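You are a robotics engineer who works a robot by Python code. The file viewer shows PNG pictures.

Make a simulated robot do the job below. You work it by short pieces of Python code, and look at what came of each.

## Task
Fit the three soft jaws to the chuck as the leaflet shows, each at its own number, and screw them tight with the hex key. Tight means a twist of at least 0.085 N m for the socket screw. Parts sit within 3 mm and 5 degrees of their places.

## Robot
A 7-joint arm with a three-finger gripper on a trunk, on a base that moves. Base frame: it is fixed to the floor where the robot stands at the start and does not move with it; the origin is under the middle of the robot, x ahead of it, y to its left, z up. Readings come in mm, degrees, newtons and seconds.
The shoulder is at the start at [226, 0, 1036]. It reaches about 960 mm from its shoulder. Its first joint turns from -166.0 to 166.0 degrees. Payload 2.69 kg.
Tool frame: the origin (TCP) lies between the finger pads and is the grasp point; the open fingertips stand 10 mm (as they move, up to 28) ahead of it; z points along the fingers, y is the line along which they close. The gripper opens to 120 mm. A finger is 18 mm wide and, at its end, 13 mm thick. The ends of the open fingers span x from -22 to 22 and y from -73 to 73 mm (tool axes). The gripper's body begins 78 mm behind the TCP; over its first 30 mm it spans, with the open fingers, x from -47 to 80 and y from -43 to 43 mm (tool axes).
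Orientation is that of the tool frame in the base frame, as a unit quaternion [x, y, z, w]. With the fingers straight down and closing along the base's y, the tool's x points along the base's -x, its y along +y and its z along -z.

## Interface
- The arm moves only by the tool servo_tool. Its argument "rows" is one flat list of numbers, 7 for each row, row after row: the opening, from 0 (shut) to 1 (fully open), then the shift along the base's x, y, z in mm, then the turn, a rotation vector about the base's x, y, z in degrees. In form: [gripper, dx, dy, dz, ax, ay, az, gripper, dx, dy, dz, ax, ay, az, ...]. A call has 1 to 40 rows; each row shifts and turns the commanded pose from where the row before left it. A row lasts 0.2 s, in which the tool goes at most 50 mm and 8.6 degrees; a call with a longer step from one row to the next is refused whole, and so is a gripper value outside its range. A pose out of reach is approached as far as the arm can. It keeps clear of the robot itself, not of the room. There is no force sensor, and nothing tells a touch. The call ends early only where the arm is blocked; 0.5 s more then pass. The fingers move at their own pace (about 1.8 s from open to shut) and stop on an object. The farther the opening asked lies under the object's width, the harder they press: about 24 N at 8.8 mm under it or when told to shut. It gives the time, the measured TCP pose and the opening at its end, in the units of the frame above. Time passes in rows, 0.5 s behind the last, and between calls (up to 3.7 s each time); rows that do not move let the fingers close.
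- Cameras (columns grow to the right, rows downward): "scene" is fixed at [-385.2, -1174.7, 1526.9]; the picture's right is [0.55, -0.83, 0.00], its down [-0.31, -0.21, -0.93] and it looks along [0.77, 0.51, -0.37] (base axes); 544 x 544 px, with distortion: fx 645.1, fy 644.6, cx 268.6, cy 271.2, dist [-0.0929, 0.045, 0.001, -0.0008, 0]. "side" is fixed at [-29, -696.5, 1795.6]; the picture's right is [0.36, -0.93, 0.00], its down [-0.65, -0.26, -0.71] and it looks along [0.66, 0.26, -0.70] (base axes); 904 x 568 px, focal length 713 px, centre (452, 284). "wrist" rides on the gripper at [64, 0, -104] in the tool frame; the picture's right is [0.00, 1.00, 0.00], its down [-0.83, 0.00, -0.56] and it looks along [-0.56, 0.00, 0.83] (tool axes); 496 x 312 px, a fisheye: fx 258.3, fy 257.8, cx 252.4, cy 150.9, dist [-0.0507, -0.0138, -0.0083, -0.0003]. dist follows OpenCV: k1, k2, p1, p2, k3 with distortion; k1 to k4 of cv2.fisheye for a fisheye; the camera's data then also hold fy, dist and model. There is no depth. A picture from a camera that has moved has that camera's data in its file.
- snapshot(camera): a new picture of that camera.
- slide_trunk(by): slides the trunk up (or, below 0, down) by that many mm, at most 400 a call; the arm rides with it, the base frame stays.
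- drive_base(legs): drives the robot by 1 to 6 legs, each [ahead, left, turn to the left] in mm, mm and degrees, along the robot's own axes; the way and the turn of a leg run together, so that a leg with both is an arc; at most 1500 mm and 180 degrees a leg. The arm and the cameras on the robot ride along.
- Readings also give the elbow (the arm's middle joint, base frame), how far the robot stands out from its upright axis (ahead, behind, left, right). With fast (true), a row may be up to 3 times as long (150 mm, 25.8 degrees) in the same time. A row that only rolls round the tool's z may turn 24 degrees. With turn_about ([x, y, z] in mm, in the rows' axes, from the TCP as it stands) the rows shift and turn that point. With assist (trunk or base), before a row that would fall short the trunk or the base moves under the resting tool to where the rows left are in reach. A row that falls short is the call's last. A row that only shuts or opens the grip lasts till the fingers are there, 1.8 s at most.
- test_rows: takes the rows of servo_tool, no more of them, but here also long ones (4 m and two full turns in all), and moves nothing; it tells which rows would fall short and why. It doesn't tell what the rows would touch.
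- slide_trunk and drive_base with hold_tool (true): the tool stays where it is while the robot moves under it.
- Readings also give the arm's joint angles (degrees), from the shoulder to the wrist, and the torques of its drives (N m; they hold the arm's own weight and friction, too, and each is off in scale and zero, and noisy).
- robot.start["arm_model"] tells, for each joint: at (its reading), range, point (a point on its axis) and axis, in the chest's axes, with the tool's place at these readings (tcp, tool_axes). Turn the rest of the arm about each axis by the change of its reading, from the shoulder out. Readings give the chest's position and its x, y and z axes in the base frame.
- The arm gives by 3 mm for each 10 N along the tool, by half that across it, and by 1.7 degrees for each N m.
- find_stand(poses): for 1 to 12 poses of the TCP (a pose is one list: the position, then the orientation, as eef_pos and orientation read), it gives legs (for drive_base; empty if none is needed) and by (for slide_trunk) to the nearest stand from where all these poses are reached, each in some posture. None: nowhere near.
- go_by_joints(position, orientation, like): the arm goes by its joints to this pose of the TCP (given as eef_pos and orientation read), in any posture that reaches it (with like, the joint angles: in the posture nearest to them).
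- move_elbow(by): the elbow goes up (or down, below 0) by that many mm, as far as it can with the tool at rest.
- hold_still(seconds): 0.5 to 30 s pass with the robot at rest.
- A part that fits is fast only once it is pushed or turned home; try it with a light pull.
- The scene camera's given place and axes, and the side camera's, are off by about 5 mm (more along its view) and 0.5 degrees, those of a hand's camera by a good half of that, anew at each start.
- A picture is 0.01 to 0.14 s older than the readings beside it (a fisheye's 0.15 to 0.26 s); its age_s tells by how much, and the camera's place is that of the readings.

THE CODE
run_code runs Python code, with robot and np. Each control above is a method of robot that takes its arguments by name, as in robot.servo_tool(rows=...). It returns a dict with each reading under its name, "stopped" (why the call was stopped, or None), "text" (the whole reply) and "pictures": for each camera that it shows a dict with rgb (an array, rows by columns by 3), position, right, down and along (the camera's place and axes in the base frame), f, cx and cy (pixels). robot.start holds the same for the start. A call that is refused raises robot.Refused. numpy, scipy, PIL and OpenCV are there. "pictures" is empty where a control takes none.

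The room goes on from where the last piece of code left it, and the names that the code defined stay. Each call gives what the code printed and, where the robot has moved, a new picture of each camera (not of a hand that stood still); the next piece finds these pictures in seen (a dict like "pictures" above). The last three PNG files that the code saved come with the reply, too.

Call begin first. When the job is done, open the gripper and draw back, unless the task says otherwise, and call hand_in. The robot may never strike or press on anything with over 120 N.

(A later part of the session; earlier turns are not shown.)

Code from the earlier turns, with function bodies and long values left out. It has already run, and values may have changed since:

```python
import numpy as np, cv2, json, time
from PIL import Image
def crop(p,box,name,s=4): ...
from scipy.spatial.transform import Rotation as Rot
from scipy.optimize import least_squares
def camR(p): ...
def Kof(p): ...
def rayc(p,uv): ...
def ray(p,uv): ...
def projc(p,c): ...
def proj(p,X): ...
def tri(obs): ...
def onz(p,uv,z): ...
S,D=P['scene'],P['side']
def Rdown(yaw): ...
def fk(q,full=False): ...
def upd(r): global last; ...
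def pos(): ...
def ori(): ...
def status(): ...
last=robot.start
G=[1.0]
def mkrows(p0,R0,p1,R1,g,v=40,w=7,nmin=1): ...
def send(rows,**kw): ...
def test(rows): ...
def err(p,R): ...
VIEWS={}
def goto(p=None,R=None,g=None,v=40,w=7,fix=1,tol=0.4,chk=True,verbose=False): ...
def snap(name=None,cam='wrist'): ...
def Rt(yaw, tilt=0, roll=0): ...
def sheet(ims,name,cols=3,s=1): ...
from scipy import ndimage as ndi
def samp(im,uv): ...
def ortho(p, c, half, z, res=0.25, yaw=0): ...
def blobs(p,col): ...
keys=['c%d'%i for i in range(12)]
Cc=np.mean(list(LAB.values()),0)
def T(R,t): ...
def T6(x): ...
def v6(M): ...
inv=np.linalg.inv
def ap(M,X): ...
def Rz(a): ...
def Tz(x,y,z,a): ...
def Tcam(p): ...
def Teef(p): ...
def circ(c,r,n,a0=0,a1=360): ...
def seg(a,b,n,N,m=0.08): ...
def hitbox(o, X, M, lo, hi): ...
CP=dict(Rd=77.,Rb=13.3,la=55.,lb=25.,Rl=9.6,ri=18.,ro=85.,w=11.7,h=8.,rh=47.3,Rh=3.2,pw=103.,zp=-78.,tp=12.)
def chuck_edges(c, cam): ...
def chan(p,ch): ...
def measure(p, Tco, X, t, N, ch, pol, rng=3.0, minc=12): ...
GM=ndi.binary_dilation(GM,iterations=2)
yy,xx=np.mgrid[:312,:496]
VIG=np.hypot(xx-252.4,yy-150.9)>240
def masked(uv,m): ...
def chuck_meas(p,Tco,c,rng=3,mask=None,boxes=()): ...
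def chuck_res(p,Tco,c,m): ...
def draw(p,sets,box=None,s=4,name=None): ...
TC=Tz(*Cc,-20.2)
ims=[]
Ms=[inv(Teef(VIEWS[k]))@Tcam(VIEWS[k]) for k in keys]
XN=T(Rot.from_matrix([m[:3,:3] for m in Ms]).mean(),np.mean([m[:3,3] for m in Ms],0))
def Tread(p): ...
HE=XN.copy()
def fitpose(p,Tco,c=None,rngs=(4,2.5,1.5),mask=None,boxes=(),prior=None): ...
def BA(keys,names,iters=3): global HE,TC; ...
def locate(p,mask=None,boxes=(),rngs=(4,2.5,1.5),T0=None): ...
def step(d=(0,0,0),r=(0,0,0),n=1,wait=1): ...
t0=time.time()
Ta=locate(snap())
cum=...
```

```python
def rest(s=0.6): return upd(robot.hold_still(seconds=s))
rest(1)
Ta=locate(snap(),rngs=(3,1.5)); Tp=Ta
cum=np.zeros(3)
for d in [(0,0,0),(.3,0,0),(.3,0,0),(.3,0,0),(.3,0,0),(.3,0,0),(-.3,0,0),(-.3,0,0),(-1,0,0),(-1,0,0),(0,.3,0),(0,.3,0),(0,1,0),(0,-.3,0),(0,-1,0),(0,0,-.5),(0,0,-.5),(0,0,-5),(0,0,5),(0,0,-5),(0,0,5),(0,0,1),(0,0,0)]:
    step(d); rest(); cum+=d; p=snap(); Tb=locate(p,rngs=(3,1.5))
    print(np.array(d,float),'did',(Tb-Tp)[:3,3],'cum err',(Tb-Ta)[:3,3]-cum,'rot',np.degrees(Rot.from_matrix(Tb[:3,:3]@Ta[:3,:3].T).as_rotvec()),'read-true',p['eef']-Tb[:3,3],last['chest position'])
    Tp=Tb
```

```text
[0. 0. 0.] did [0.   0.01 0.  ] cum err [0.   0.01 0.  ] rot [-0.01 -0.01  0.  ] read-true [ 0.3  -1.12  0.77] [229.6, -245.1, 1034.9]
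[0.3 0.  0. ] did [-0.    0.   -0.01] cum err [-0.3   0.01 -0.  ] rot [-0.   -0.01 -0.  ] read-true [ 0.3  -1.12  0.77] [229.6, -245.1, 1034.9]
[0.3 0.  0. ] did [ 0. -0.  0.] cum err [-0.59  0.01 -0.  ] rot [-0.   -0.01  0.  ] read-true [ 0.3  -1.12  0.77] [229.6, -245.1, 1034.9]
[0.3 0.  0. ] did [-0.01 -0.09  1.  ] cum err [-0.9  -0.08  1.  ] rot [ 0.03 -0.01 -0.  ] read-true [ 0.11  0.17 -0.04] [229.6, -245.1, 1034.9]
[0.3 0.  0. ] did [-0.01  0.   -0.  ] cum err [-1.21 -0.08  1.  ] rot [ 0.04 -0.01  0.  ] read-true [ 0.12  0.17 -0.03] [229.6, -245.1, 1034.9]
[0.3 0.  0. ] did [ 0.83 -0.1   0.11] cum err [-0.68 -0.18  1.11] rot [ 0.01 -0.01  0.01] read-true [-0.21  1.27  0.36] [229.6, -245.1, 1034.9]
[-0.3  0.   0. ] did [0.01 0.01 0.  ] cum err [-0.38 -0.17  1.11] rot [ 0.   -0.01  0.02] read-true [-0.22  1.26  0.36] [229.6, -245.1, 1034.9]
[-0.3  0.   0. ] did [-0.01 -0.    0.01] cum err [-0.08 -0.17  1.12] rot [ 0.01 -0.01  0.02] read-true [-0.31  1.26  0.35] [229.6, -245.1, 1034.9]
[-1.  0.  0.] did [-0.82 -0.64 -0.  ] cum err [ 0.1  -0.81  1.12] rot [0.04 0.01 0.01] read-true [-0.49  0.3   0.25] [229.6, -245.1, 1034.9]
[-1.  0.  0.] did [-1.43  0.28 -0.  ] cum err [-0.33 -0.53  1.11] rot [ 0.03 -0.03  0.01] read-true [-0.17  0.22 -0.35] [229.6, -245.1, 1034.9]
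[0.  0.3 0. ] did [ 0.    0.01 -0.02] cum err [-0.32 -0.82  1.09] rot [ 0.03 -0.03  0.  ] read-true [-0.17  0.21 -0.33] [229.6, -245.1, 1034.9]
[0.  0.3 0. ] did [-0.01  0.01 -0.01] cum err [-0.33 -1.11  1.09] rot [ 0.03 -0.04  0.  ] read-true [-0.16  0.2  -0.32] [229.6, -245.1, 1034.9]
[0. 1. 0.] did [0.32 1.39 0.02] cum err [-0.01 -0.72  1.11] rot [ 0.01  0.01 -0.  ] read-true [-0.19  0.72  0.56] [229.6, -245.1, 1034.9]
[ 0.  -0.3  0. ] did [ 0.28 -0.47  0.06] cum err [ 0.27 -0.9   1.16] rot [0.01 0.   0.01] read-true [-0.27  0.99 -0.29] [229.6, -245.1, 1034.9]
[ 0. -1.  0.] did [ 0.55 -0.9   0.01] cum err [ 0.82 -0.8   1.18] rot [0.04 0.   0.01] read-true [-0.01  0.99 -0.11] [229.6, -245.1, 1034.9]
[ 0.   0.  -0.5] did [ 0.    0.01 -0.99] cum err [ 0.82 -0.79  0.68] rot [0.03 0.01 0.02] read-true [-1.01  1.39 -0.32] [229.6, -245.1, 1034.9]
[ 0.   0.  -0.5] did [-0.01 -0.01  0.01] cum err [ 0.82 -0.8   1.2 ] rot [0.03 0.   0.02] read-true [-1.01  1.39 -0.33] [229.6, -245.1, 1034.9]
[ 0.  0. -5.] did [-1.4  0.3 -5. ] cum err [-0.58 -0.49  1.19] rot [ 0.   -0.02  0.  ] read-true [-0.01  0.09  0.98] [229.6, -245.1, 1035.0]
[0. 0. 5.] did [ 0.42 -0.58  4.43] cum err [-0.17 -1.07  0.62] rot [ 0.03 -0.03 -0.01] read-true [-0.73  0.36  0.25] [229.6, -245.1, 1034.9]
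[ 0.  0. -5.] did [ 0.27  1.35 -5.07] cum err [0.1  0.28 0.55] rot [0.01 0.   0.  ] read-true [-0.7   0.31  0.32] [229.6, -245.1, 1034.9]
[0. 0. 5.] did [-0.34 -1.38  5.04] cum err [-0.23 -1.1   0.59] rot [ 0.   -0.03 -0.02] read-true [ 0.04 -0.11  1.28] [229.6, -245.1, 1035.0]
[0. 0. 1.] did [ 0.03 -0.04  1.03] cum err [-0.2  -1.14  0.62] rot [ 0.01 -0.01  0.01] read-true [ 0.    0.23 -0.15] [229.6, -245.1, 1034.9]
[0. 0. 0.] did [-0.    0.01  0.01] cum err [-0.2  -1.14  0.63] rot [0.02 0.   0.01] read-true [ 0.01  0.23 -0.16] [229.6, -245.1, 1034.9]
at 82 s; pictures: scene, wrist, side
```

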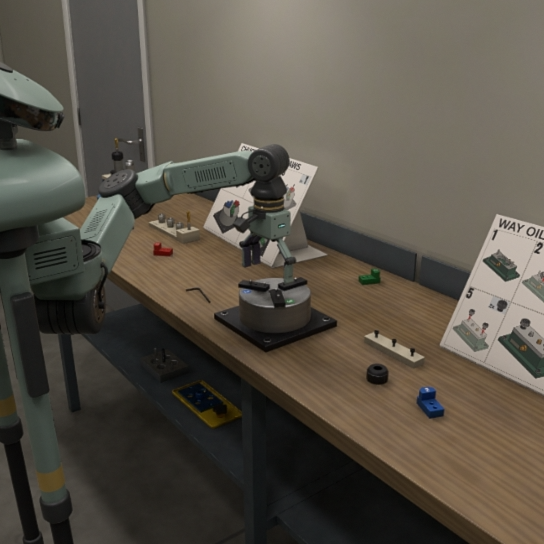

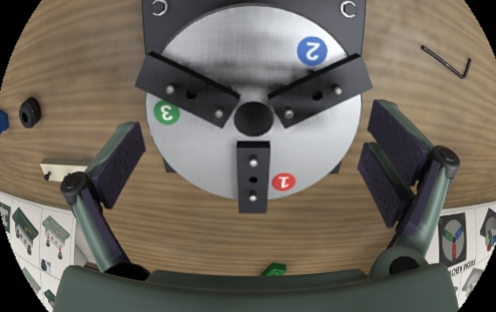

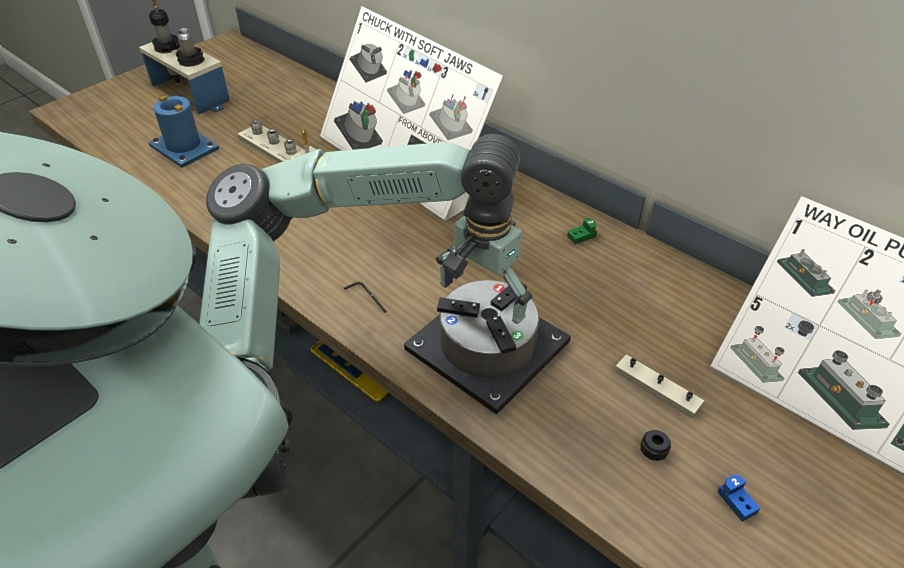

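```python
RW=Rz(33).as_matrix()
Ta=locate(snap(),rngs=(3,1.5)); cum=np.zeros(3)
def trial(ds,Ta,cum,rs=None):
    for i,d in enumerate(ds):
        step(RW@np.array(d,float),rs[i] if rs else (0,0,0)); rest(); cum+=d; p=snap(); Tb=locate(p,rngs=(3,1.5))
        print('cmd',cum,'true',RW.T@(Tb-Ta)[:3,3],'read',RW.T@(p['eef']-Ta[:3,3]),'cam',RW.T@((Tcam(p)@inv(XN))-Ta)[:3,3],'rot',np.degrees(Rot.from_matrix(Tb[:3,:3]@Ta[:3,:3].T).as_rotvec()))
trial([(.25,0,0)]*14+[(-.25,0,0)]*14,Ta,cum)
trial([(0,0,0)]*6,Ta,cum,[(.2,0,0)]*3+[(-.2,0,0)]*3)
```

```text
cmd [0.25 0.   0.  ] true [-0.04  1.01 -0.05] read [0.4  0.25 0.44] cam [-0.33  1.81 -0.49] rot [-0.01 -0.02 -0.02]
cmd [0.5 0.  0. ] true [ 0.98  0.97 -0.01] read [1.22 1.14 0.44] cam [ 0.53  1.35 -0.46] rot [0.01 0.01 0.01]
cmd [0.75 0.   0.  ] true [0.95 0.94 1.  ] read [-0.27  0.68  1.74] cam [-0.19  1.23 -0.83] rot [0.01 0.03 0.  ]
cmd [1. 0. 0.] true [0.96 0.94 0.99] read [-0.21  0.77  1.74] cam [-0.19  1.23 -0.83] rot [0.02 0.04 0.01]
cmd [1.25 0.   0.  ] true [0.93 0.91 0.98] read [-0.21  0.77  1.74] cam [-0.19  1.23 -0.83] rot [0.04 0.02 0.02]
cmd [1.5 0.  0. ] true [0.95 0.94 1.  ] read [-0.21  0.77  1.74] cam [-0.2   1.22 -0.83] rot [0.02 0.03 0.01]
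cmd [1.75 0.   0.  ] true [ 1.93 -0.02  0.97] read [1.23 0.78 1.24] cam [-0.1   0.15  0.72] rot [-0.   -0.02 -0.01]
cmd [2. 0. 0.] true [ 1.93 -0.02  0.98] read [1.23 0.78 1.24] cam [-0.1   0.15  0.72] rot [ 0.01 -0.02 -0.  ]
cmd [2.25 0.   0.  ] true [ 1.92 -0.02  0.98] read [1.23 0.78 1.24] cam [-0.09  0.15  0.72] rot [ 0.01 -0.03  0.  ]
cmd [2.5 0.  0. ] true [ 1.94 -0.02  0.99] read [1.23 0.78 1.24] cam [-0.1   0.15  0.72] rot [ 0.   -0.02 -0.01]
cmd [2.75 0.   0.  ] true [ 2.98 -0.03  0.98] read [ 3.24 -0.16  1.64] cam [ 1.65 -0.92  1.18] rot [-0.    0.02  0.  ]
cmd [3. 0. 0.] true [ 2.97 -0.02  1.  ] read [ 3.24 -0.16  1.64] cam [ 1.66 -0.93  1.19] rot [0.   0.01 0.  ]
cmd [3.25 0.   0.  ] true [ 2.98 -0.02  1.  ] read [ 3.24 -0.16  1.64] cam [ 1.66 -0.93  1.19] rot [-0.01  0.01 -0.  ]
cmd [3.5 0.  0. ] true [ 2.97 -0.02  1.  ] read [ 3.24 -0.16  1.64] cam [ 1.66 -0.93  1.19] rot [-0.01  0.01  0.  ]
cmd [3.25 0.   0.  ] true [ 2.98 -0.02  1.01] read [ 3.24 -0.16  1.64] cam [ 1.66 -0.93  1.19] rot [-0.01  0.01 -0.  ]
cmd [3. 0. 0.] true [ 2.97 -0.02  1.  ] read [ 3.24 -0.16  1.64] cam [ 1.66 -0.93  1.19] rot [-0.01  0.01  0.  ]
cmd [2.75 0.   0.  ] true [ 2.99 -0.03  1.  ] read [ 3.24 -0.16  1.64] cam [ 1.66 -0.93  1.19] rot [-0.    0.02 -0.  ]
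cmd [2.5 0.  0. ] true [ 1.9  -0.06  1.01] read [2.14 0.91 0.04] cam [2.46 0.45 1.22] rot [ 0.   -0.03 -0.  ]
cmd [2.25 0.   0.  ] true [ 1.91 -0.04  0.98] read [2.14 0.91 0.04] cam [2.46 0.45 1.22] rot [-0.   -0.03 -0.01]
cmd [2. 0. 0.] true [ 1.93 -0.03  1.  ] read [2.14 0.91 0.04] cam [2.46 0.45 1.22] rot [-0.01 -0.02  0.  ]
cmd [1.75 0.   0.  ] true [ 1.91 -0.05  0.99] read [2.14 0.91 0.04] cam [2.46 0.45 1.22] rot [-0.   -0.03 -0.  ]
cmd [1.5 0.  0. ] true [ 1.94 -0.04  1.01] read [2.14 0.91 0.04] cam [2.47 0.45 1.22] rot [-0.01 -0.01  0.  ]
cmd [1.25 0.   0.  ] true [ 1.31 -0.06  0.5 ] read [0.65 0.44 0.94] cam [1.88 0.47 0.82] rot [ 0.03 -0.02 -0.  ]
cmd [1. 0. 0.] true [ 1.31 -0.06  0.48] read [0.65 0.44 0.94] cam [1.88 0.47 0.72] rot [ 0.02 -0.01 -0.  ]
cmd [0.75 0.   0.  ] true [ 1.31 -0.04  0.48] read [0.65 0.44 0.94] cam [1.88 0.47 0.72] rot [ 0.02 -0.02 -0.01]
cmd [0.5 0.  0. ] true [ 1.31 -0.06  0.47] read [0.65 0.44 0.94] cam [1.88 0.47 0.72] rot [ 0.02 -0.02 -0.01]
cmd [0.25 0.   0.  ] true [ 0.36 -0.06  0.52] read [0.92 1.22 0.44] cam [-0.57 -0.91  0.74] rot [ 0.    0.02 -0.01]
cmd [0. 0. 0.] true [ 0.35 -0.05  0.49] read [0.92 1.22 0.44] cam [-0.57 -0.91  0.64] rot [-0.    0.02 -0.01]
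cmd [0. 0. 0.] true [ 0.36 -0.05  0.5 ] read [0.92 1.22 0.44] cam [-0.57 -0.91  0.64] rot [-0.01  0.01 -0.01]
cmd [0. 0. 0.] true [ 0.36 -0.05  0.51] read [0.92 1.22 0.44] cam [-0.57 -0.91  0.64] rot [-0.01  0.02 -0.01]
cmd [0. 0. 0.] true [ 0.25 -0.15  0.52] read [0.86 1.14 0.54] cam [ 1.05 -0.93  1.  ] rot [ 0.71 -0.16  0.01]
cmd [0. 0. 0.] true [0.23 0.83 0.5 ] read [1.2  0.92 0.94] cam [0.09 0.6  0.01] rot [ 0.71 -0.15 -0.02]
cmd [0. 0. 0.] true [0.34 0.92 0.56] read [1.25 1.01 1.04] cam [ 1.32  1.33 -0.09] rot [-0.01  0.01 -0.01]
cmd [0. 0. 0.] true [ 0.35 -0.09  0.57] read [0.   1.1  1.74] cam [-1.9   0.16 -0.81] rot [ 0.    0.02 -0.  ]
at 119 s; pictures: scene, wrist, side
```

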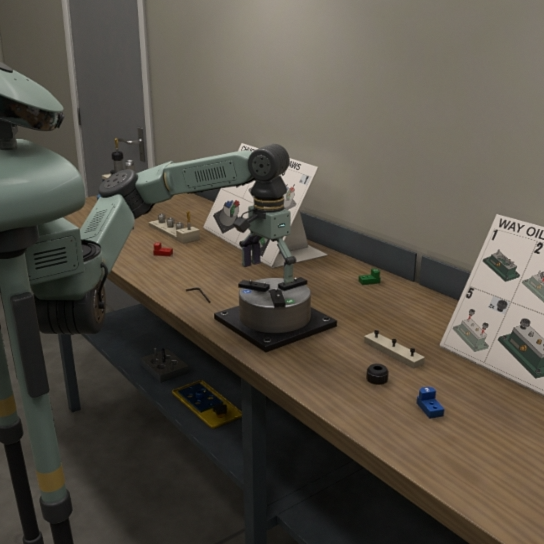

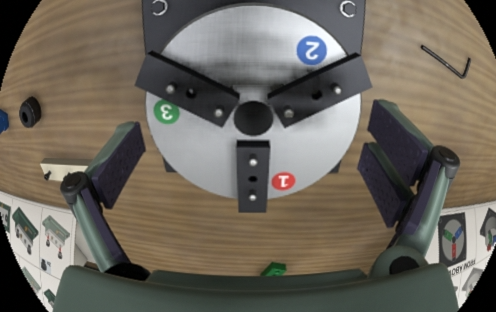

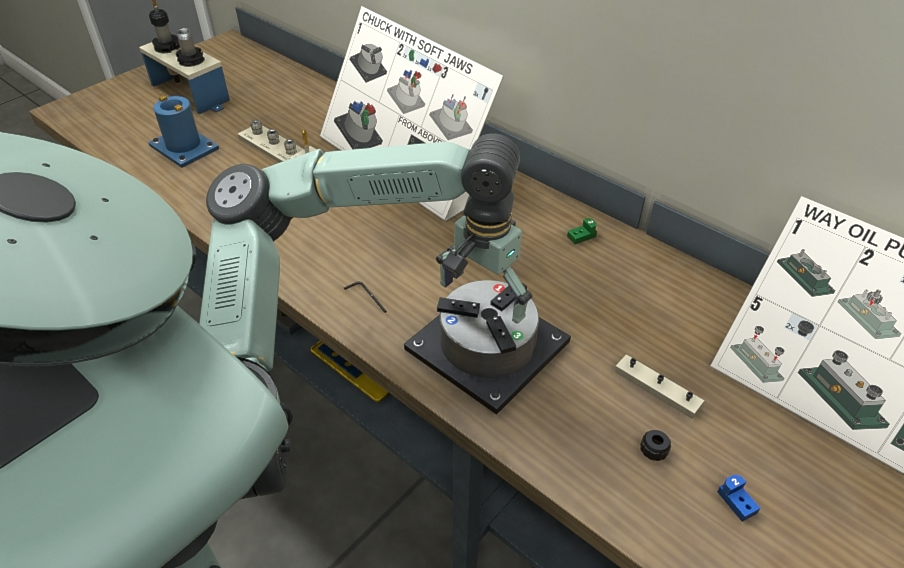

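```python
def hover(X,yaw,tilt,h,off=0,roll=0):
    # TCP h above X, shifted by off along the heading
    R=Rt(yaw,tilt,roll); return np.array(X,float)+[0,0,h]+off*Rz(yaw).apply([1,0,0]),R
def look(name,X,yaw,tilt,h,off=0,roll=0):
    p,R=hover(X,yaw,tilt,h,off,roll)
    if not goto(p,R,fix=0): raise RuntimeError('no move')
    rest(); return snap(name)
kb=tri([(VIEWS['c0'],(461,80)),(VIEWS['c6'],(297,264)),(VIEWS['c3'],(444,89))]); print(kb)
K0=np.array([785,-215,882.])
goto([715,-468,1060],fix=0)
goto([785,-215,1060],fix=0)
look('k0',K0,-20,0,70,0); look('k1',K0,-20,30,45,0); look('k2',K0,60,20,50,0);look('k3',K0,140,0,60,-20)
sheet([VIEWS['k%d'%i] for i in range(4)],'a.png',2,1.6)
```

```text
(array([ 782.05, -203.64,  883.43]), [[0.3, 0.1], [-0.6, 1.7], [-1.6, -1.5]])
at 133 s; pictures: scene, wrist, side, a.png
```

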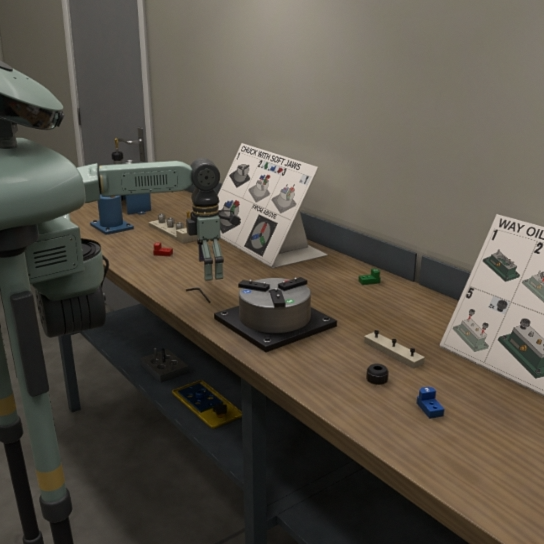

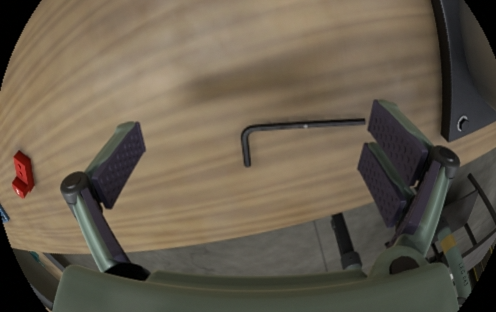

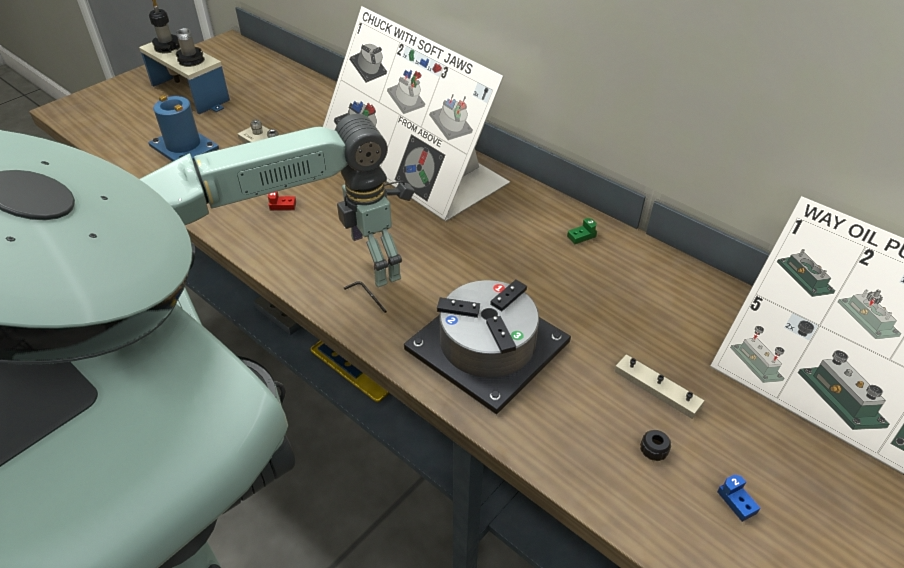

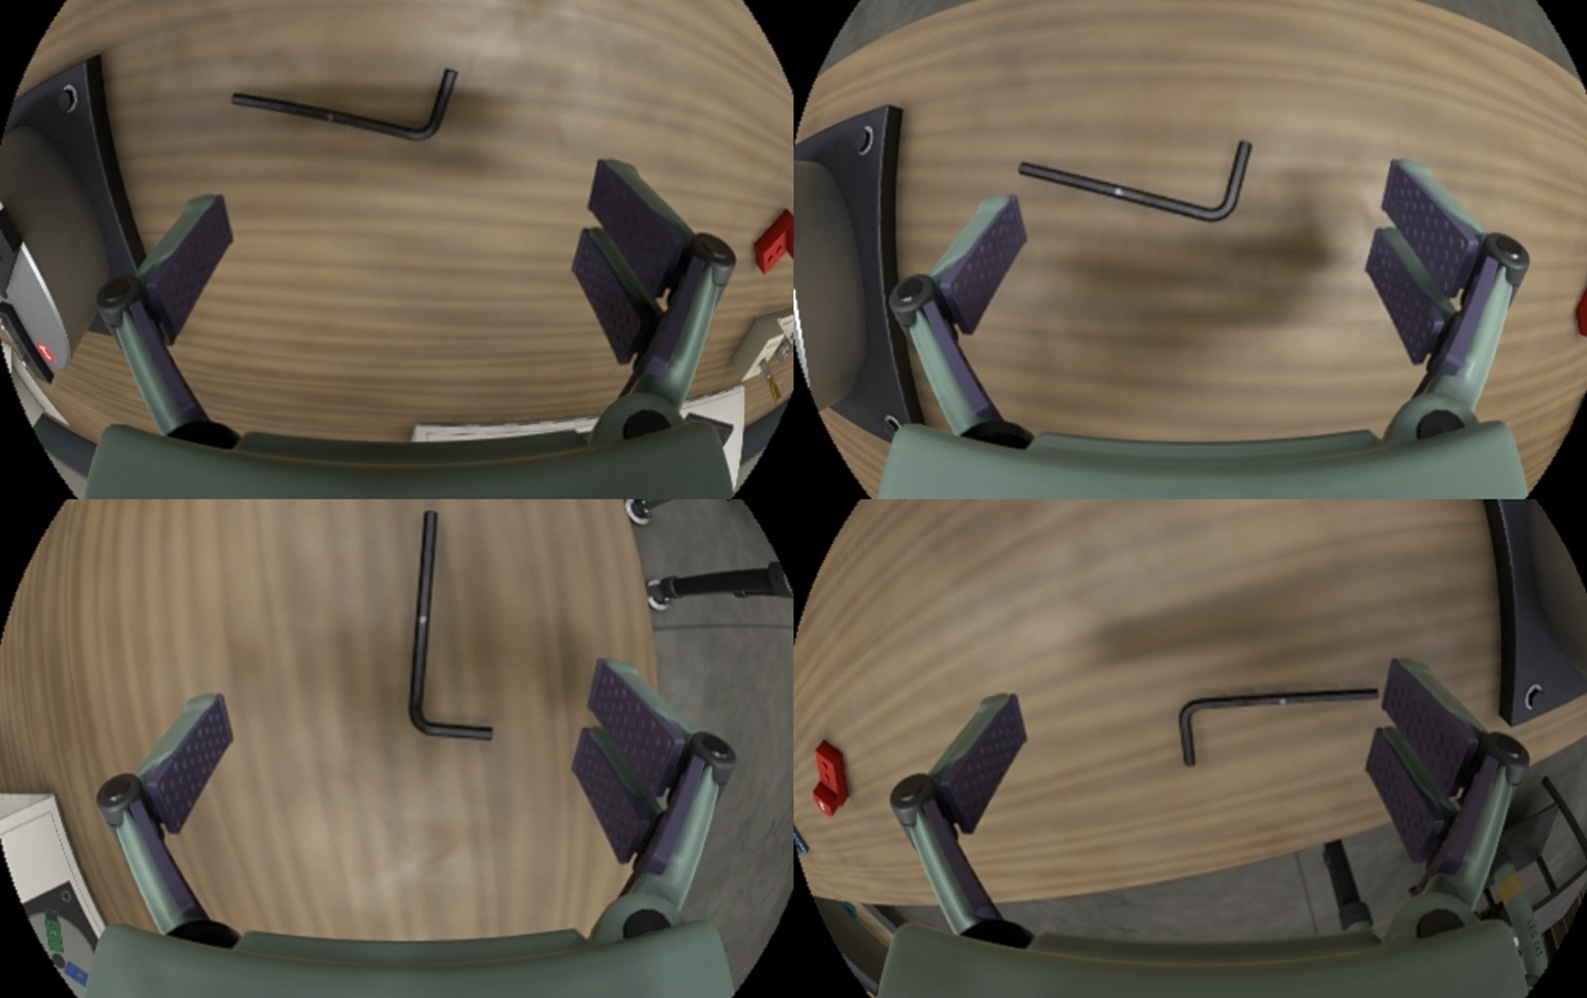

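```python
def cal(p):
    M=(p['Tt'] if 'Tt' in p else Tread(p))@HE; q=dict(p)
    q['position']=M[:3,3]; q['right'],q['down'],q['along']=M[:3,0],M[:3,1],M[:3,2]; return q
kv=[cal(VIEWS['k%d'%i]) for i in range(4)]
def sh(uv,i,s=1.6,cols=2): return ((uv[0]+.5)/s-.5-496*(i%cols),(uv[1]+.5)/s-.5-312*(i//cols))
KL=tri([(kv[i],sh(u,i)) for i,u in enumerate([(232,98),(1020,167),(431,512),(1377,693)])]); print(KL)
KS=tri([(kv[i],sh(u,i)) for i,u in enumerate([(452,70),(1246,141),(492,734),(1189,766)])]); print(KS)
KM=tri([(kv[i],sh(u,i)) for i,u in enumerate([(330,117),(1118,191),(423,620),(1283,701)])]); print(KM)
sheet([ortho(v,(770,-230),60,883.5,0.15,-20) for v in kv],'a.png',2)
goto([760,-260,1060],Rdown(140),fix=0); goto([740,-300,1080],Rdown(-20),fix=0)
r=upd(robot.drive_base(legs=[[115,0,0]])); status()
```

```text
(array([ 733.37, -281.82,  882.25]), [[0.3, 0.4], [0.0, -0.0], [0.8, 0.0], [0.3, -0.3]])
(array([ 758.63, -186.47,  883.52]), [[0.2, 0.8], [-0.2, -0.1], [1.5, 1.2], [1.0, -1.0]])
(array([ 760.39, -242.53,  884.74]), [[0.2, 0.7], [0.1, -0.1], [1.0, -0.0], [0.2, -0.5]])
t 140.6 pos [849.9, -342.1, 1080.4] q [0.176, 0.984, 0.0, -0.001] gap 120.0 
 J [-73.3, 109.1, 61.8, 103.2, 63.2, 111.0, 140.3] tau [-1.19, 13.87, -7.75, -3.59, 0.01, -0.02, 0.09] elbow [656.2, -69.0, 1170.5] base [219.5, -241.5, -19.9]
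at 141 s; pictures: scene, wrist, side, a.png
```

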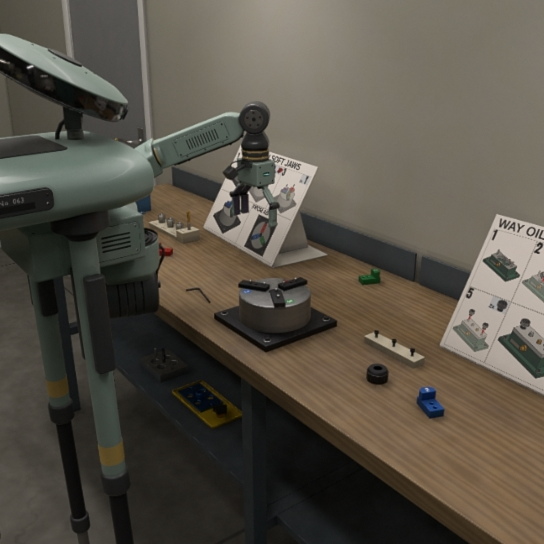

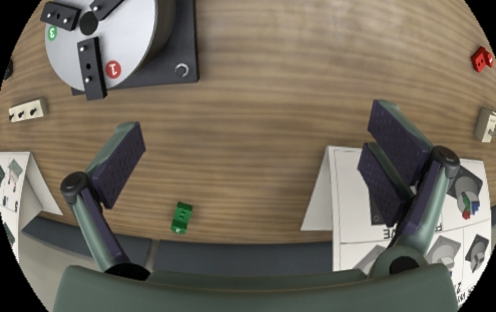

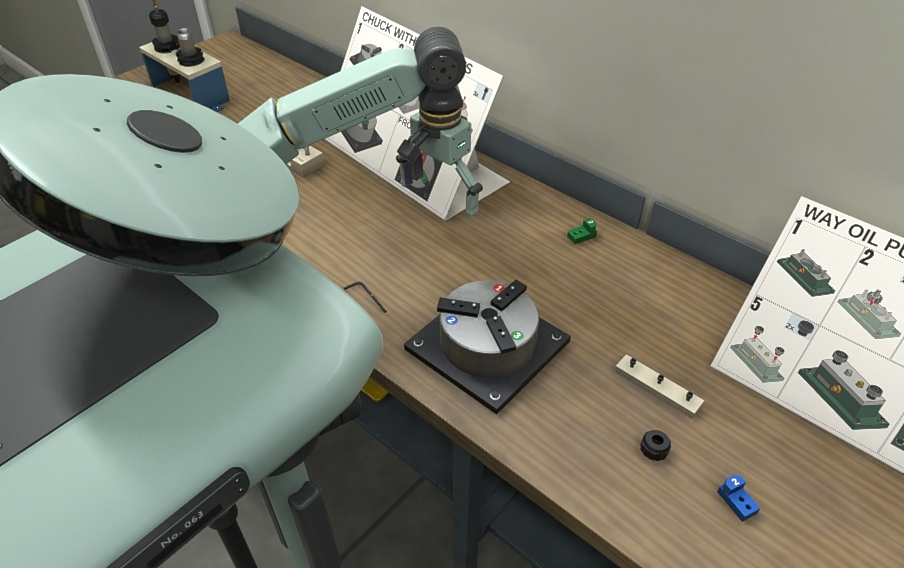

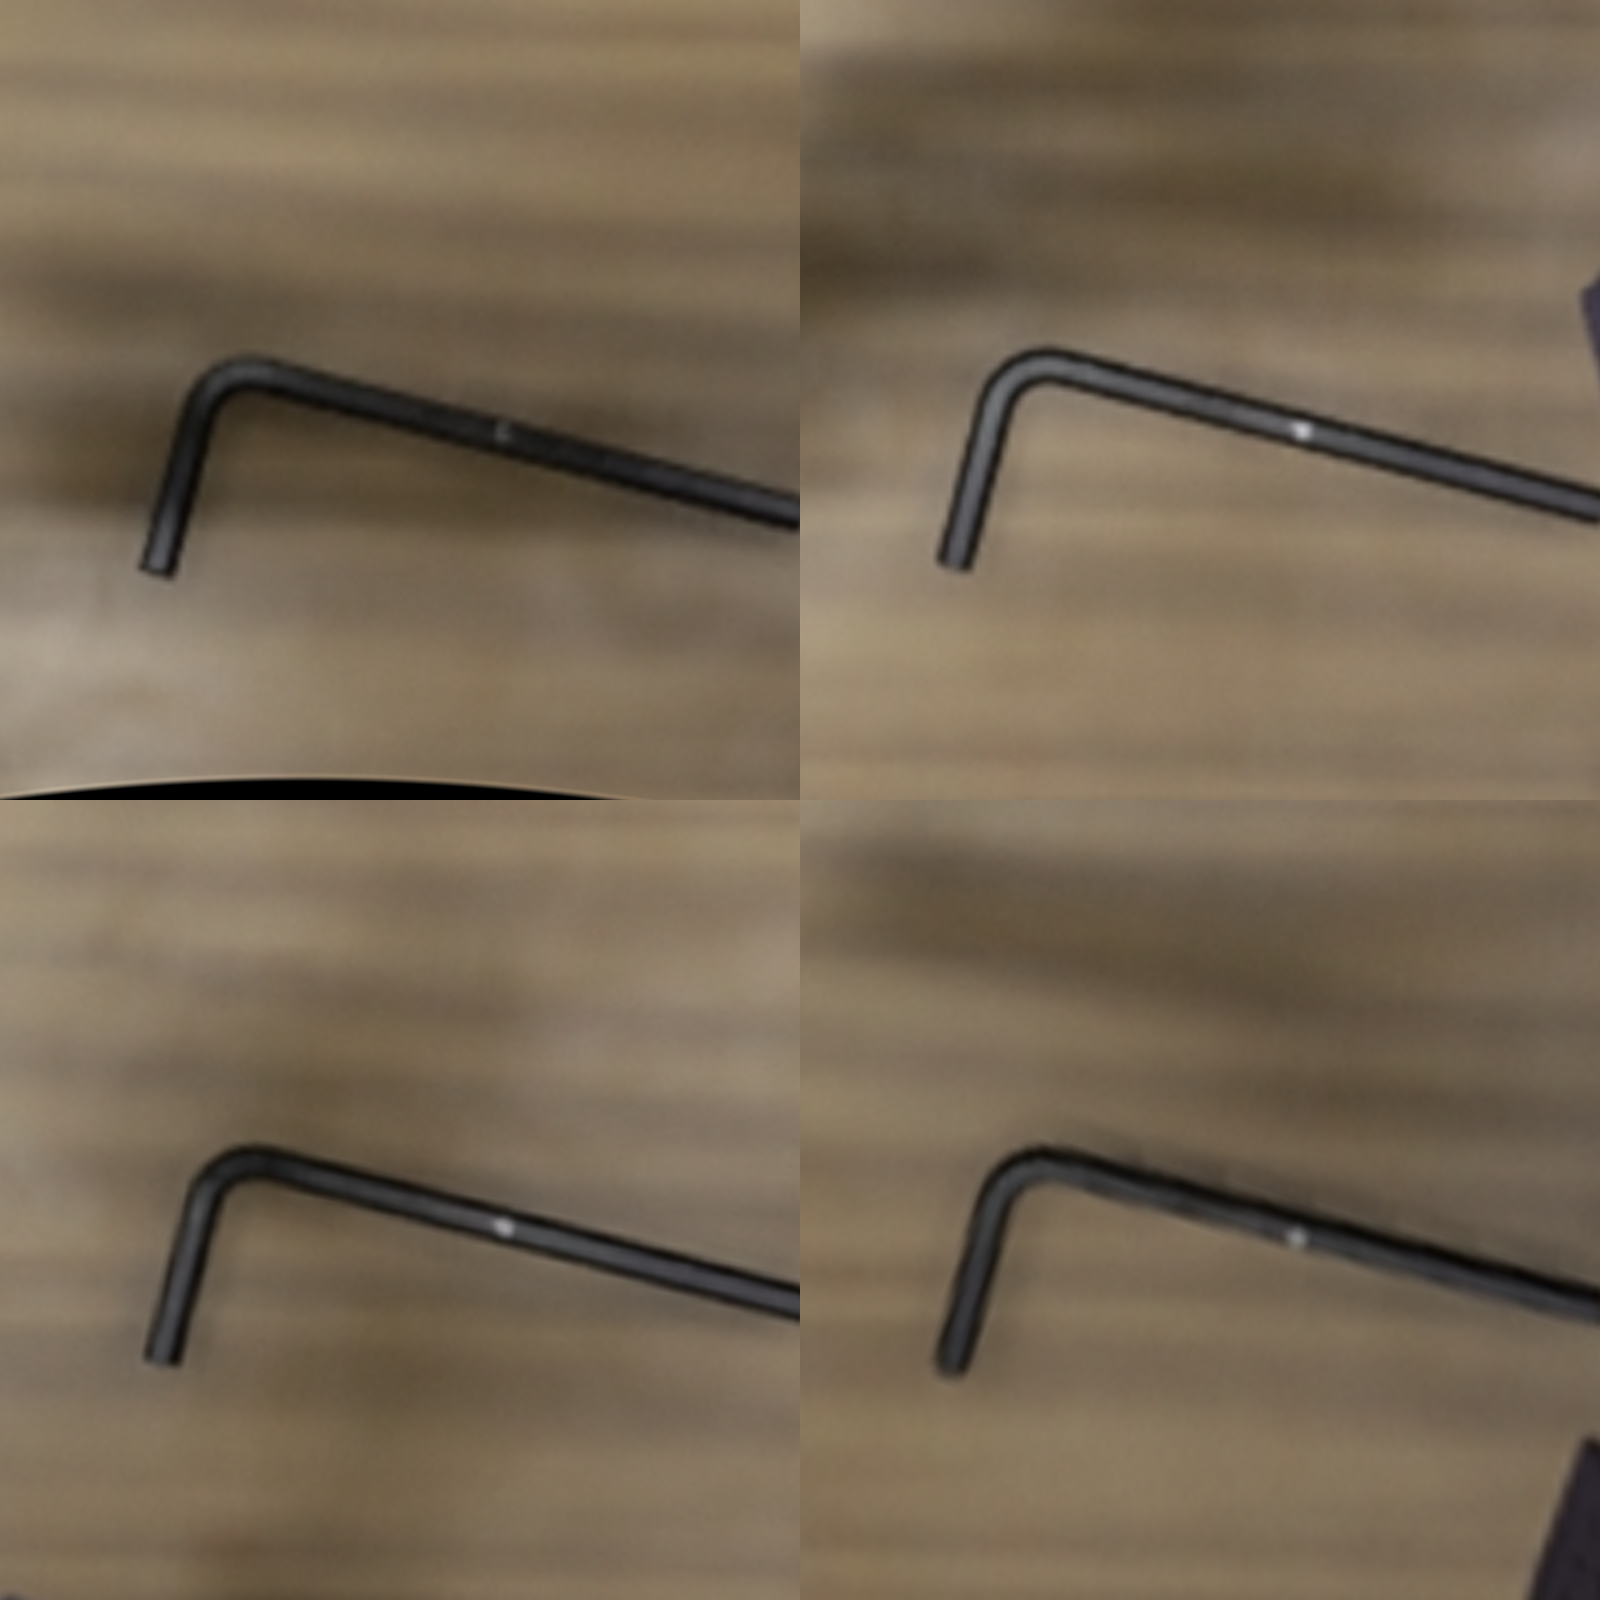

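```python
goto([960,-60,1060],Rt(-25,-25),fix=0); rest(); p=snap('leaf0')
goto([1020,-60,1020],Rt(-25,-30),fix=0); rest(); p=snap('leaf1'); status()
def rectify(p,c,right,up,w,h,res):
    a=(np.arange(int(w/res))-w/res/2)*res; b=(np.arange(int(h/res))-h/res/2)*res
    X=np.array(c)+a[None,:,None]*np.array(right)-b[:,None,None]*np.array(up)
    uv=proj(p,X.reshape(-1,3)).reshape(len(b),len(a),2).astype(np.float32)
    return cv2.remap(p['rgb'],uv[...,0],uv[...,1],cv2.INTER_CUBIC)
rt=np.array([-.426,-.905,0]); up=np.array([128,-66,265.]); up/=np.linalg.norm(up)
Image.fromarray(rectify(cal(p),(1163,-110,1005),rt,up,480,340,.33)).save('a.png')
```

```text
NOT MOVED: would fall short: row 6, 7, 8 (row 6: joint 6, 7 at its end (1 is at the shoulder); short by 20.0 mm and 2.0 degrees; another posture of the arm reaches the last pose; with assist the robot looks for a place from which the rows are in reach)
NOT MOVED: would fall short: row 6, 7, 8, 9 (row 6: joint 7 at its end (1 is at the shoulder); short by 14.0 mm and 1.0 degrees; another posture of the arm reaches the last pose; with assist the robot looks for a place from which the rows are in reach)
t 141.8 pos [850.1, -342.2, 1080.8] q [0.176, 0.984, -0.001, 0.0] gap 120.0 
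 J [-73.3, 109.1, 61.8, 103.2, 63.2, 111.0, 140.3] tau [-1.26, 14.1, -7.77, -3.65, 0.02, -0.02, 0.09] elbow [655.4, -73.2, 1171.1] base [220.0, -241.7, -19.9]
at 142 s; pictures: scene, wrist, side, a.png
```

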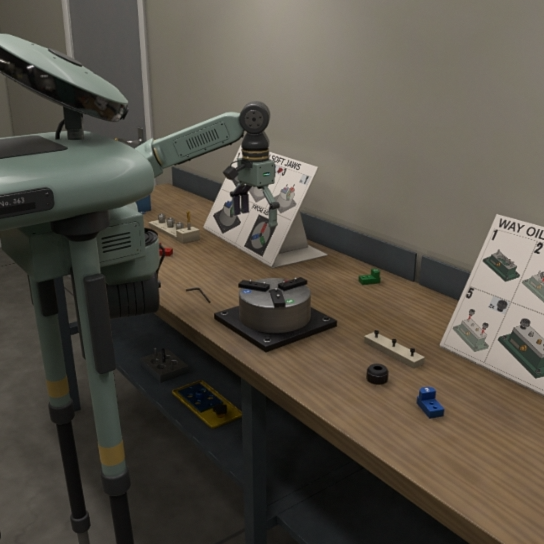

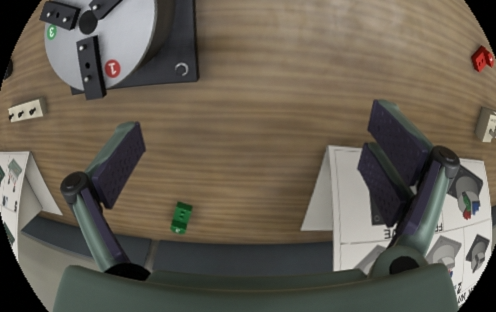

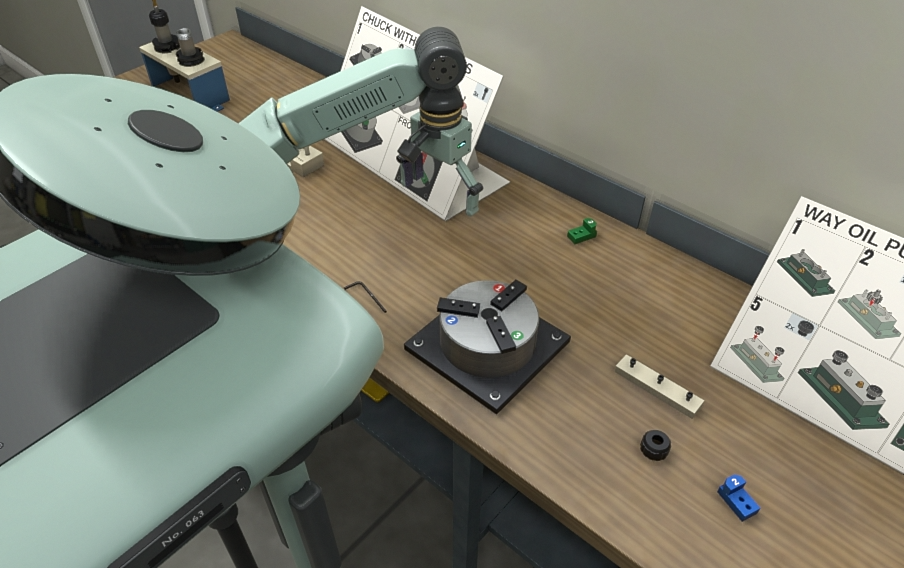

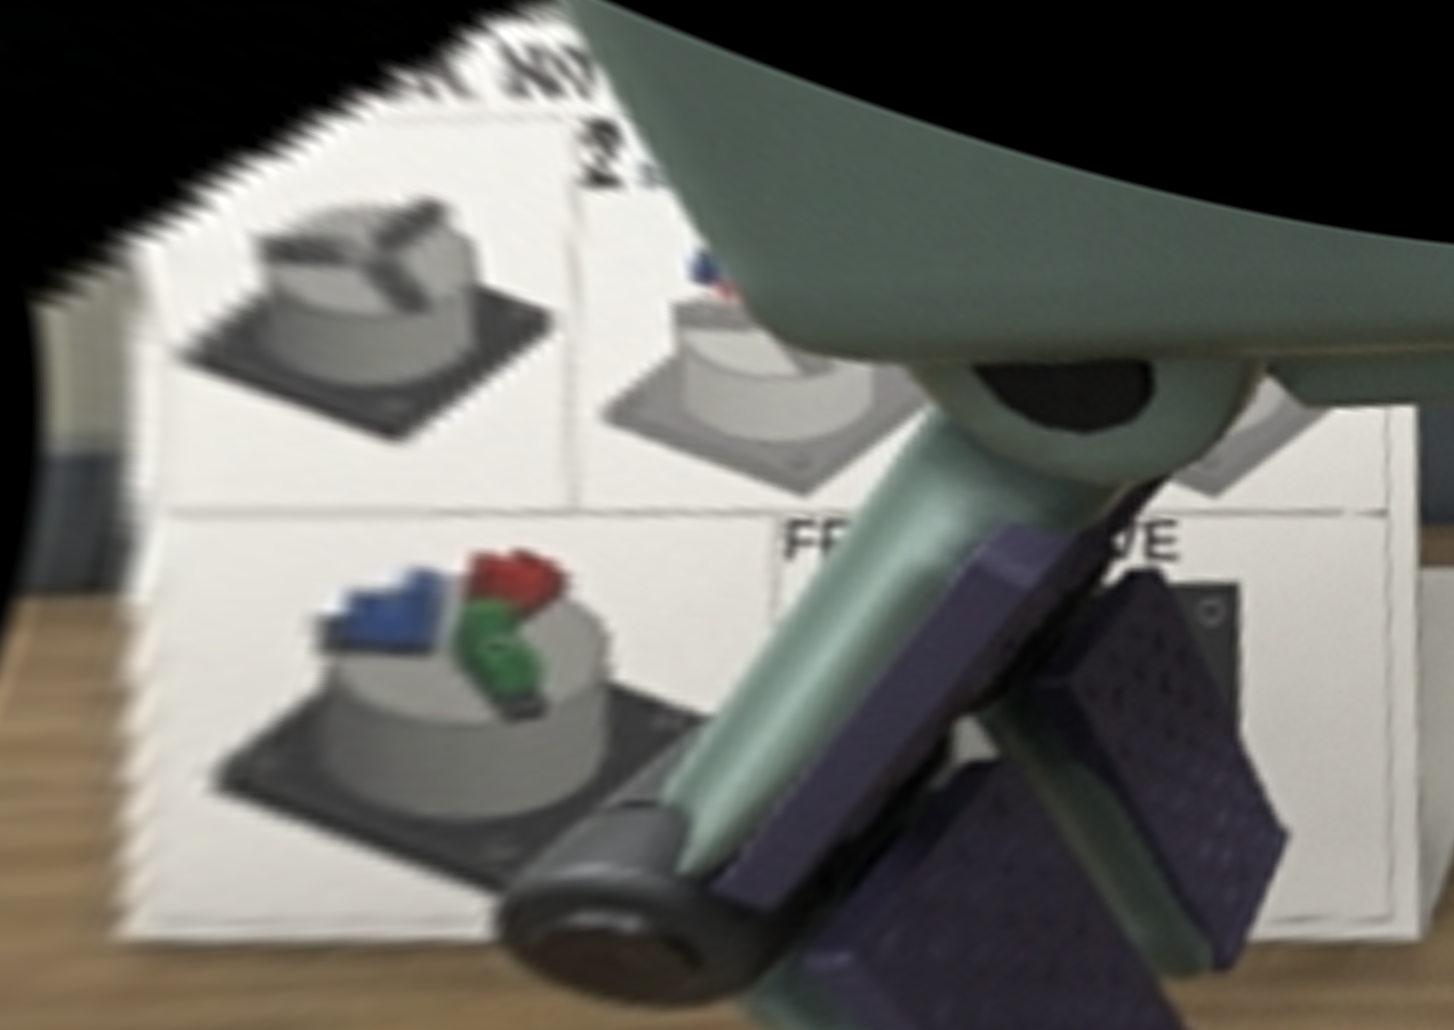

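```python
if goto([985,-140,1040],Rt(5,-25),fix=0):
    rest(); p=snap('leaf1'); status()
    Image.fromarray(rectify(cal(p),(1163,-110,1005),rt,up,480,340,.33)).save('a.png')
```

```text
t 144.9 pos [984.4, -138.2, 1040.7] q [-0.042, 0.975, 0.012, 0.217] gap 120.0 
 J [-90.5, 101.7, 68.3, 96.8, 89.7, 89.3, 146.1] tau [-1.28, 16.8, -9.2, -2.1, 0.42, -0.57, 0.09] elbow [578.5, -3.9, 1121.3] base [220.0, -241.7, -19.9]
at 145 s; pictures: scene, wrist, side, a.png
```

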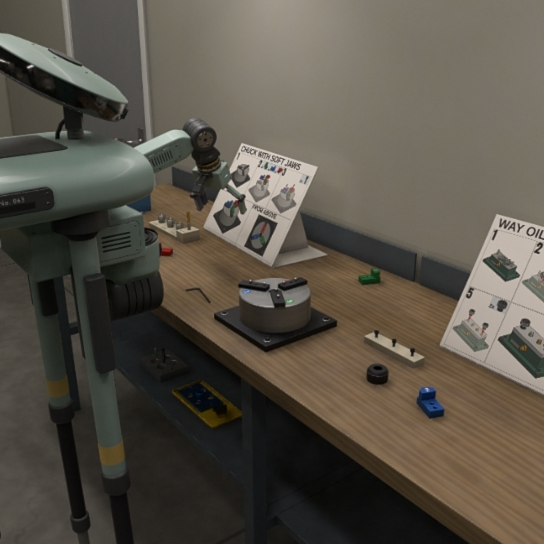

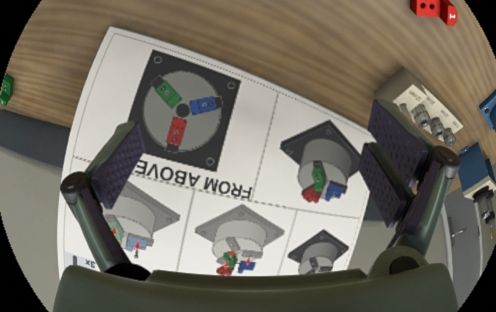

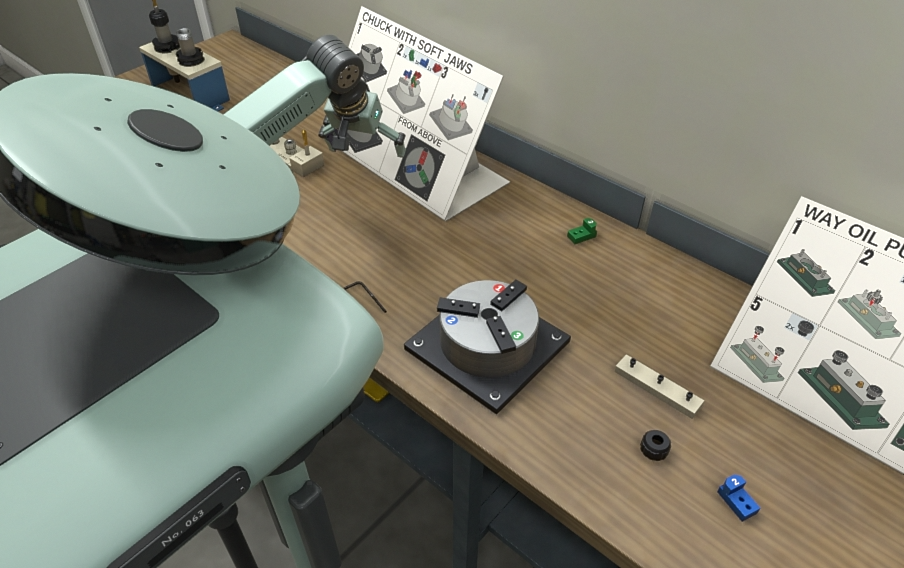

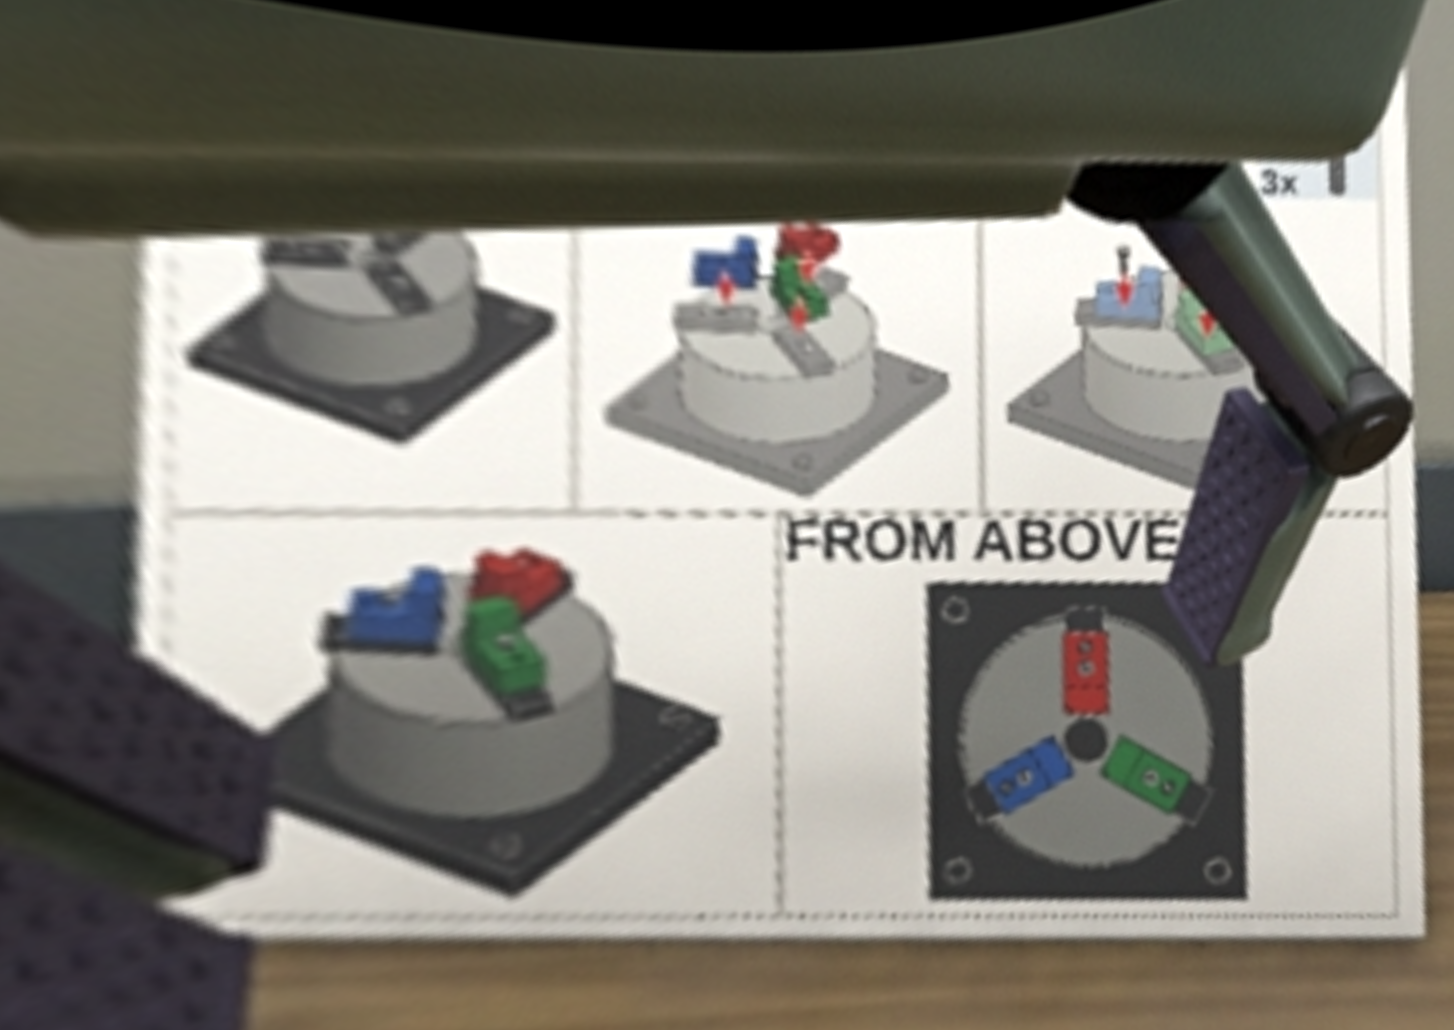

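```python
ZT=881.
p=cal(VIEWS['leaf1']); print('red',onz(p,(432,8),897),'holder',onz(p,[(403,67),(466,127),(437,147)],905))
print('holder side',onz(D,[(239,132),(303,166),(324,156),(259,123)],900), onz(D,(306,130),940))
print('red k3',onz(cal(VIEWS['k3']),(23,172),897))
print('green',onz(cal(VIEWS['leaf0']),(182,215),897),'blue',onz(cal(VIEWS['c3']),(17,124),897))
RED=np.array([925,50,890.])
goto([900,-40,1030],Rt(40,0),fix=0)
look('r0',RED,40,0,60,-15); status()
```

```text
red [932.77  39.62 897.  ] holder [[1018.71   34.04  905.  ]
 [1099.83  258.74  905.  ]
 [1172.01  227.9   905.  ]]
holder side [[1105.76  271.19  900.  ]
 [1041.91   67.4   900.  ]
 [1091.73   43.44  900.  ]
 [1155.35  249.33  900.  ]] [1115.52   95.45  940.  ]
red k3 [926.46  28.6  897.  ]
green [1052.74 -547.15  897.  ] blue [ 582.65 -882.25  897.  ]
t 148.7 pos [917.9, 39.9, 951.2] q [-0.345, 0.939, 0.002, -0.001] gap 120.0 
 J [-94.0, 101.4, 82.3, 72.7, 81.3, 100.9, 139.1] tau [-1.24, 20.52, -8.61, -1.51, -0.01, -0.02, 0.07] elbow [563.7, 8.6, 1112.9] base [220.0, -241.7, -19.9]
at 149 s; pictures: scene, wrist, side
```

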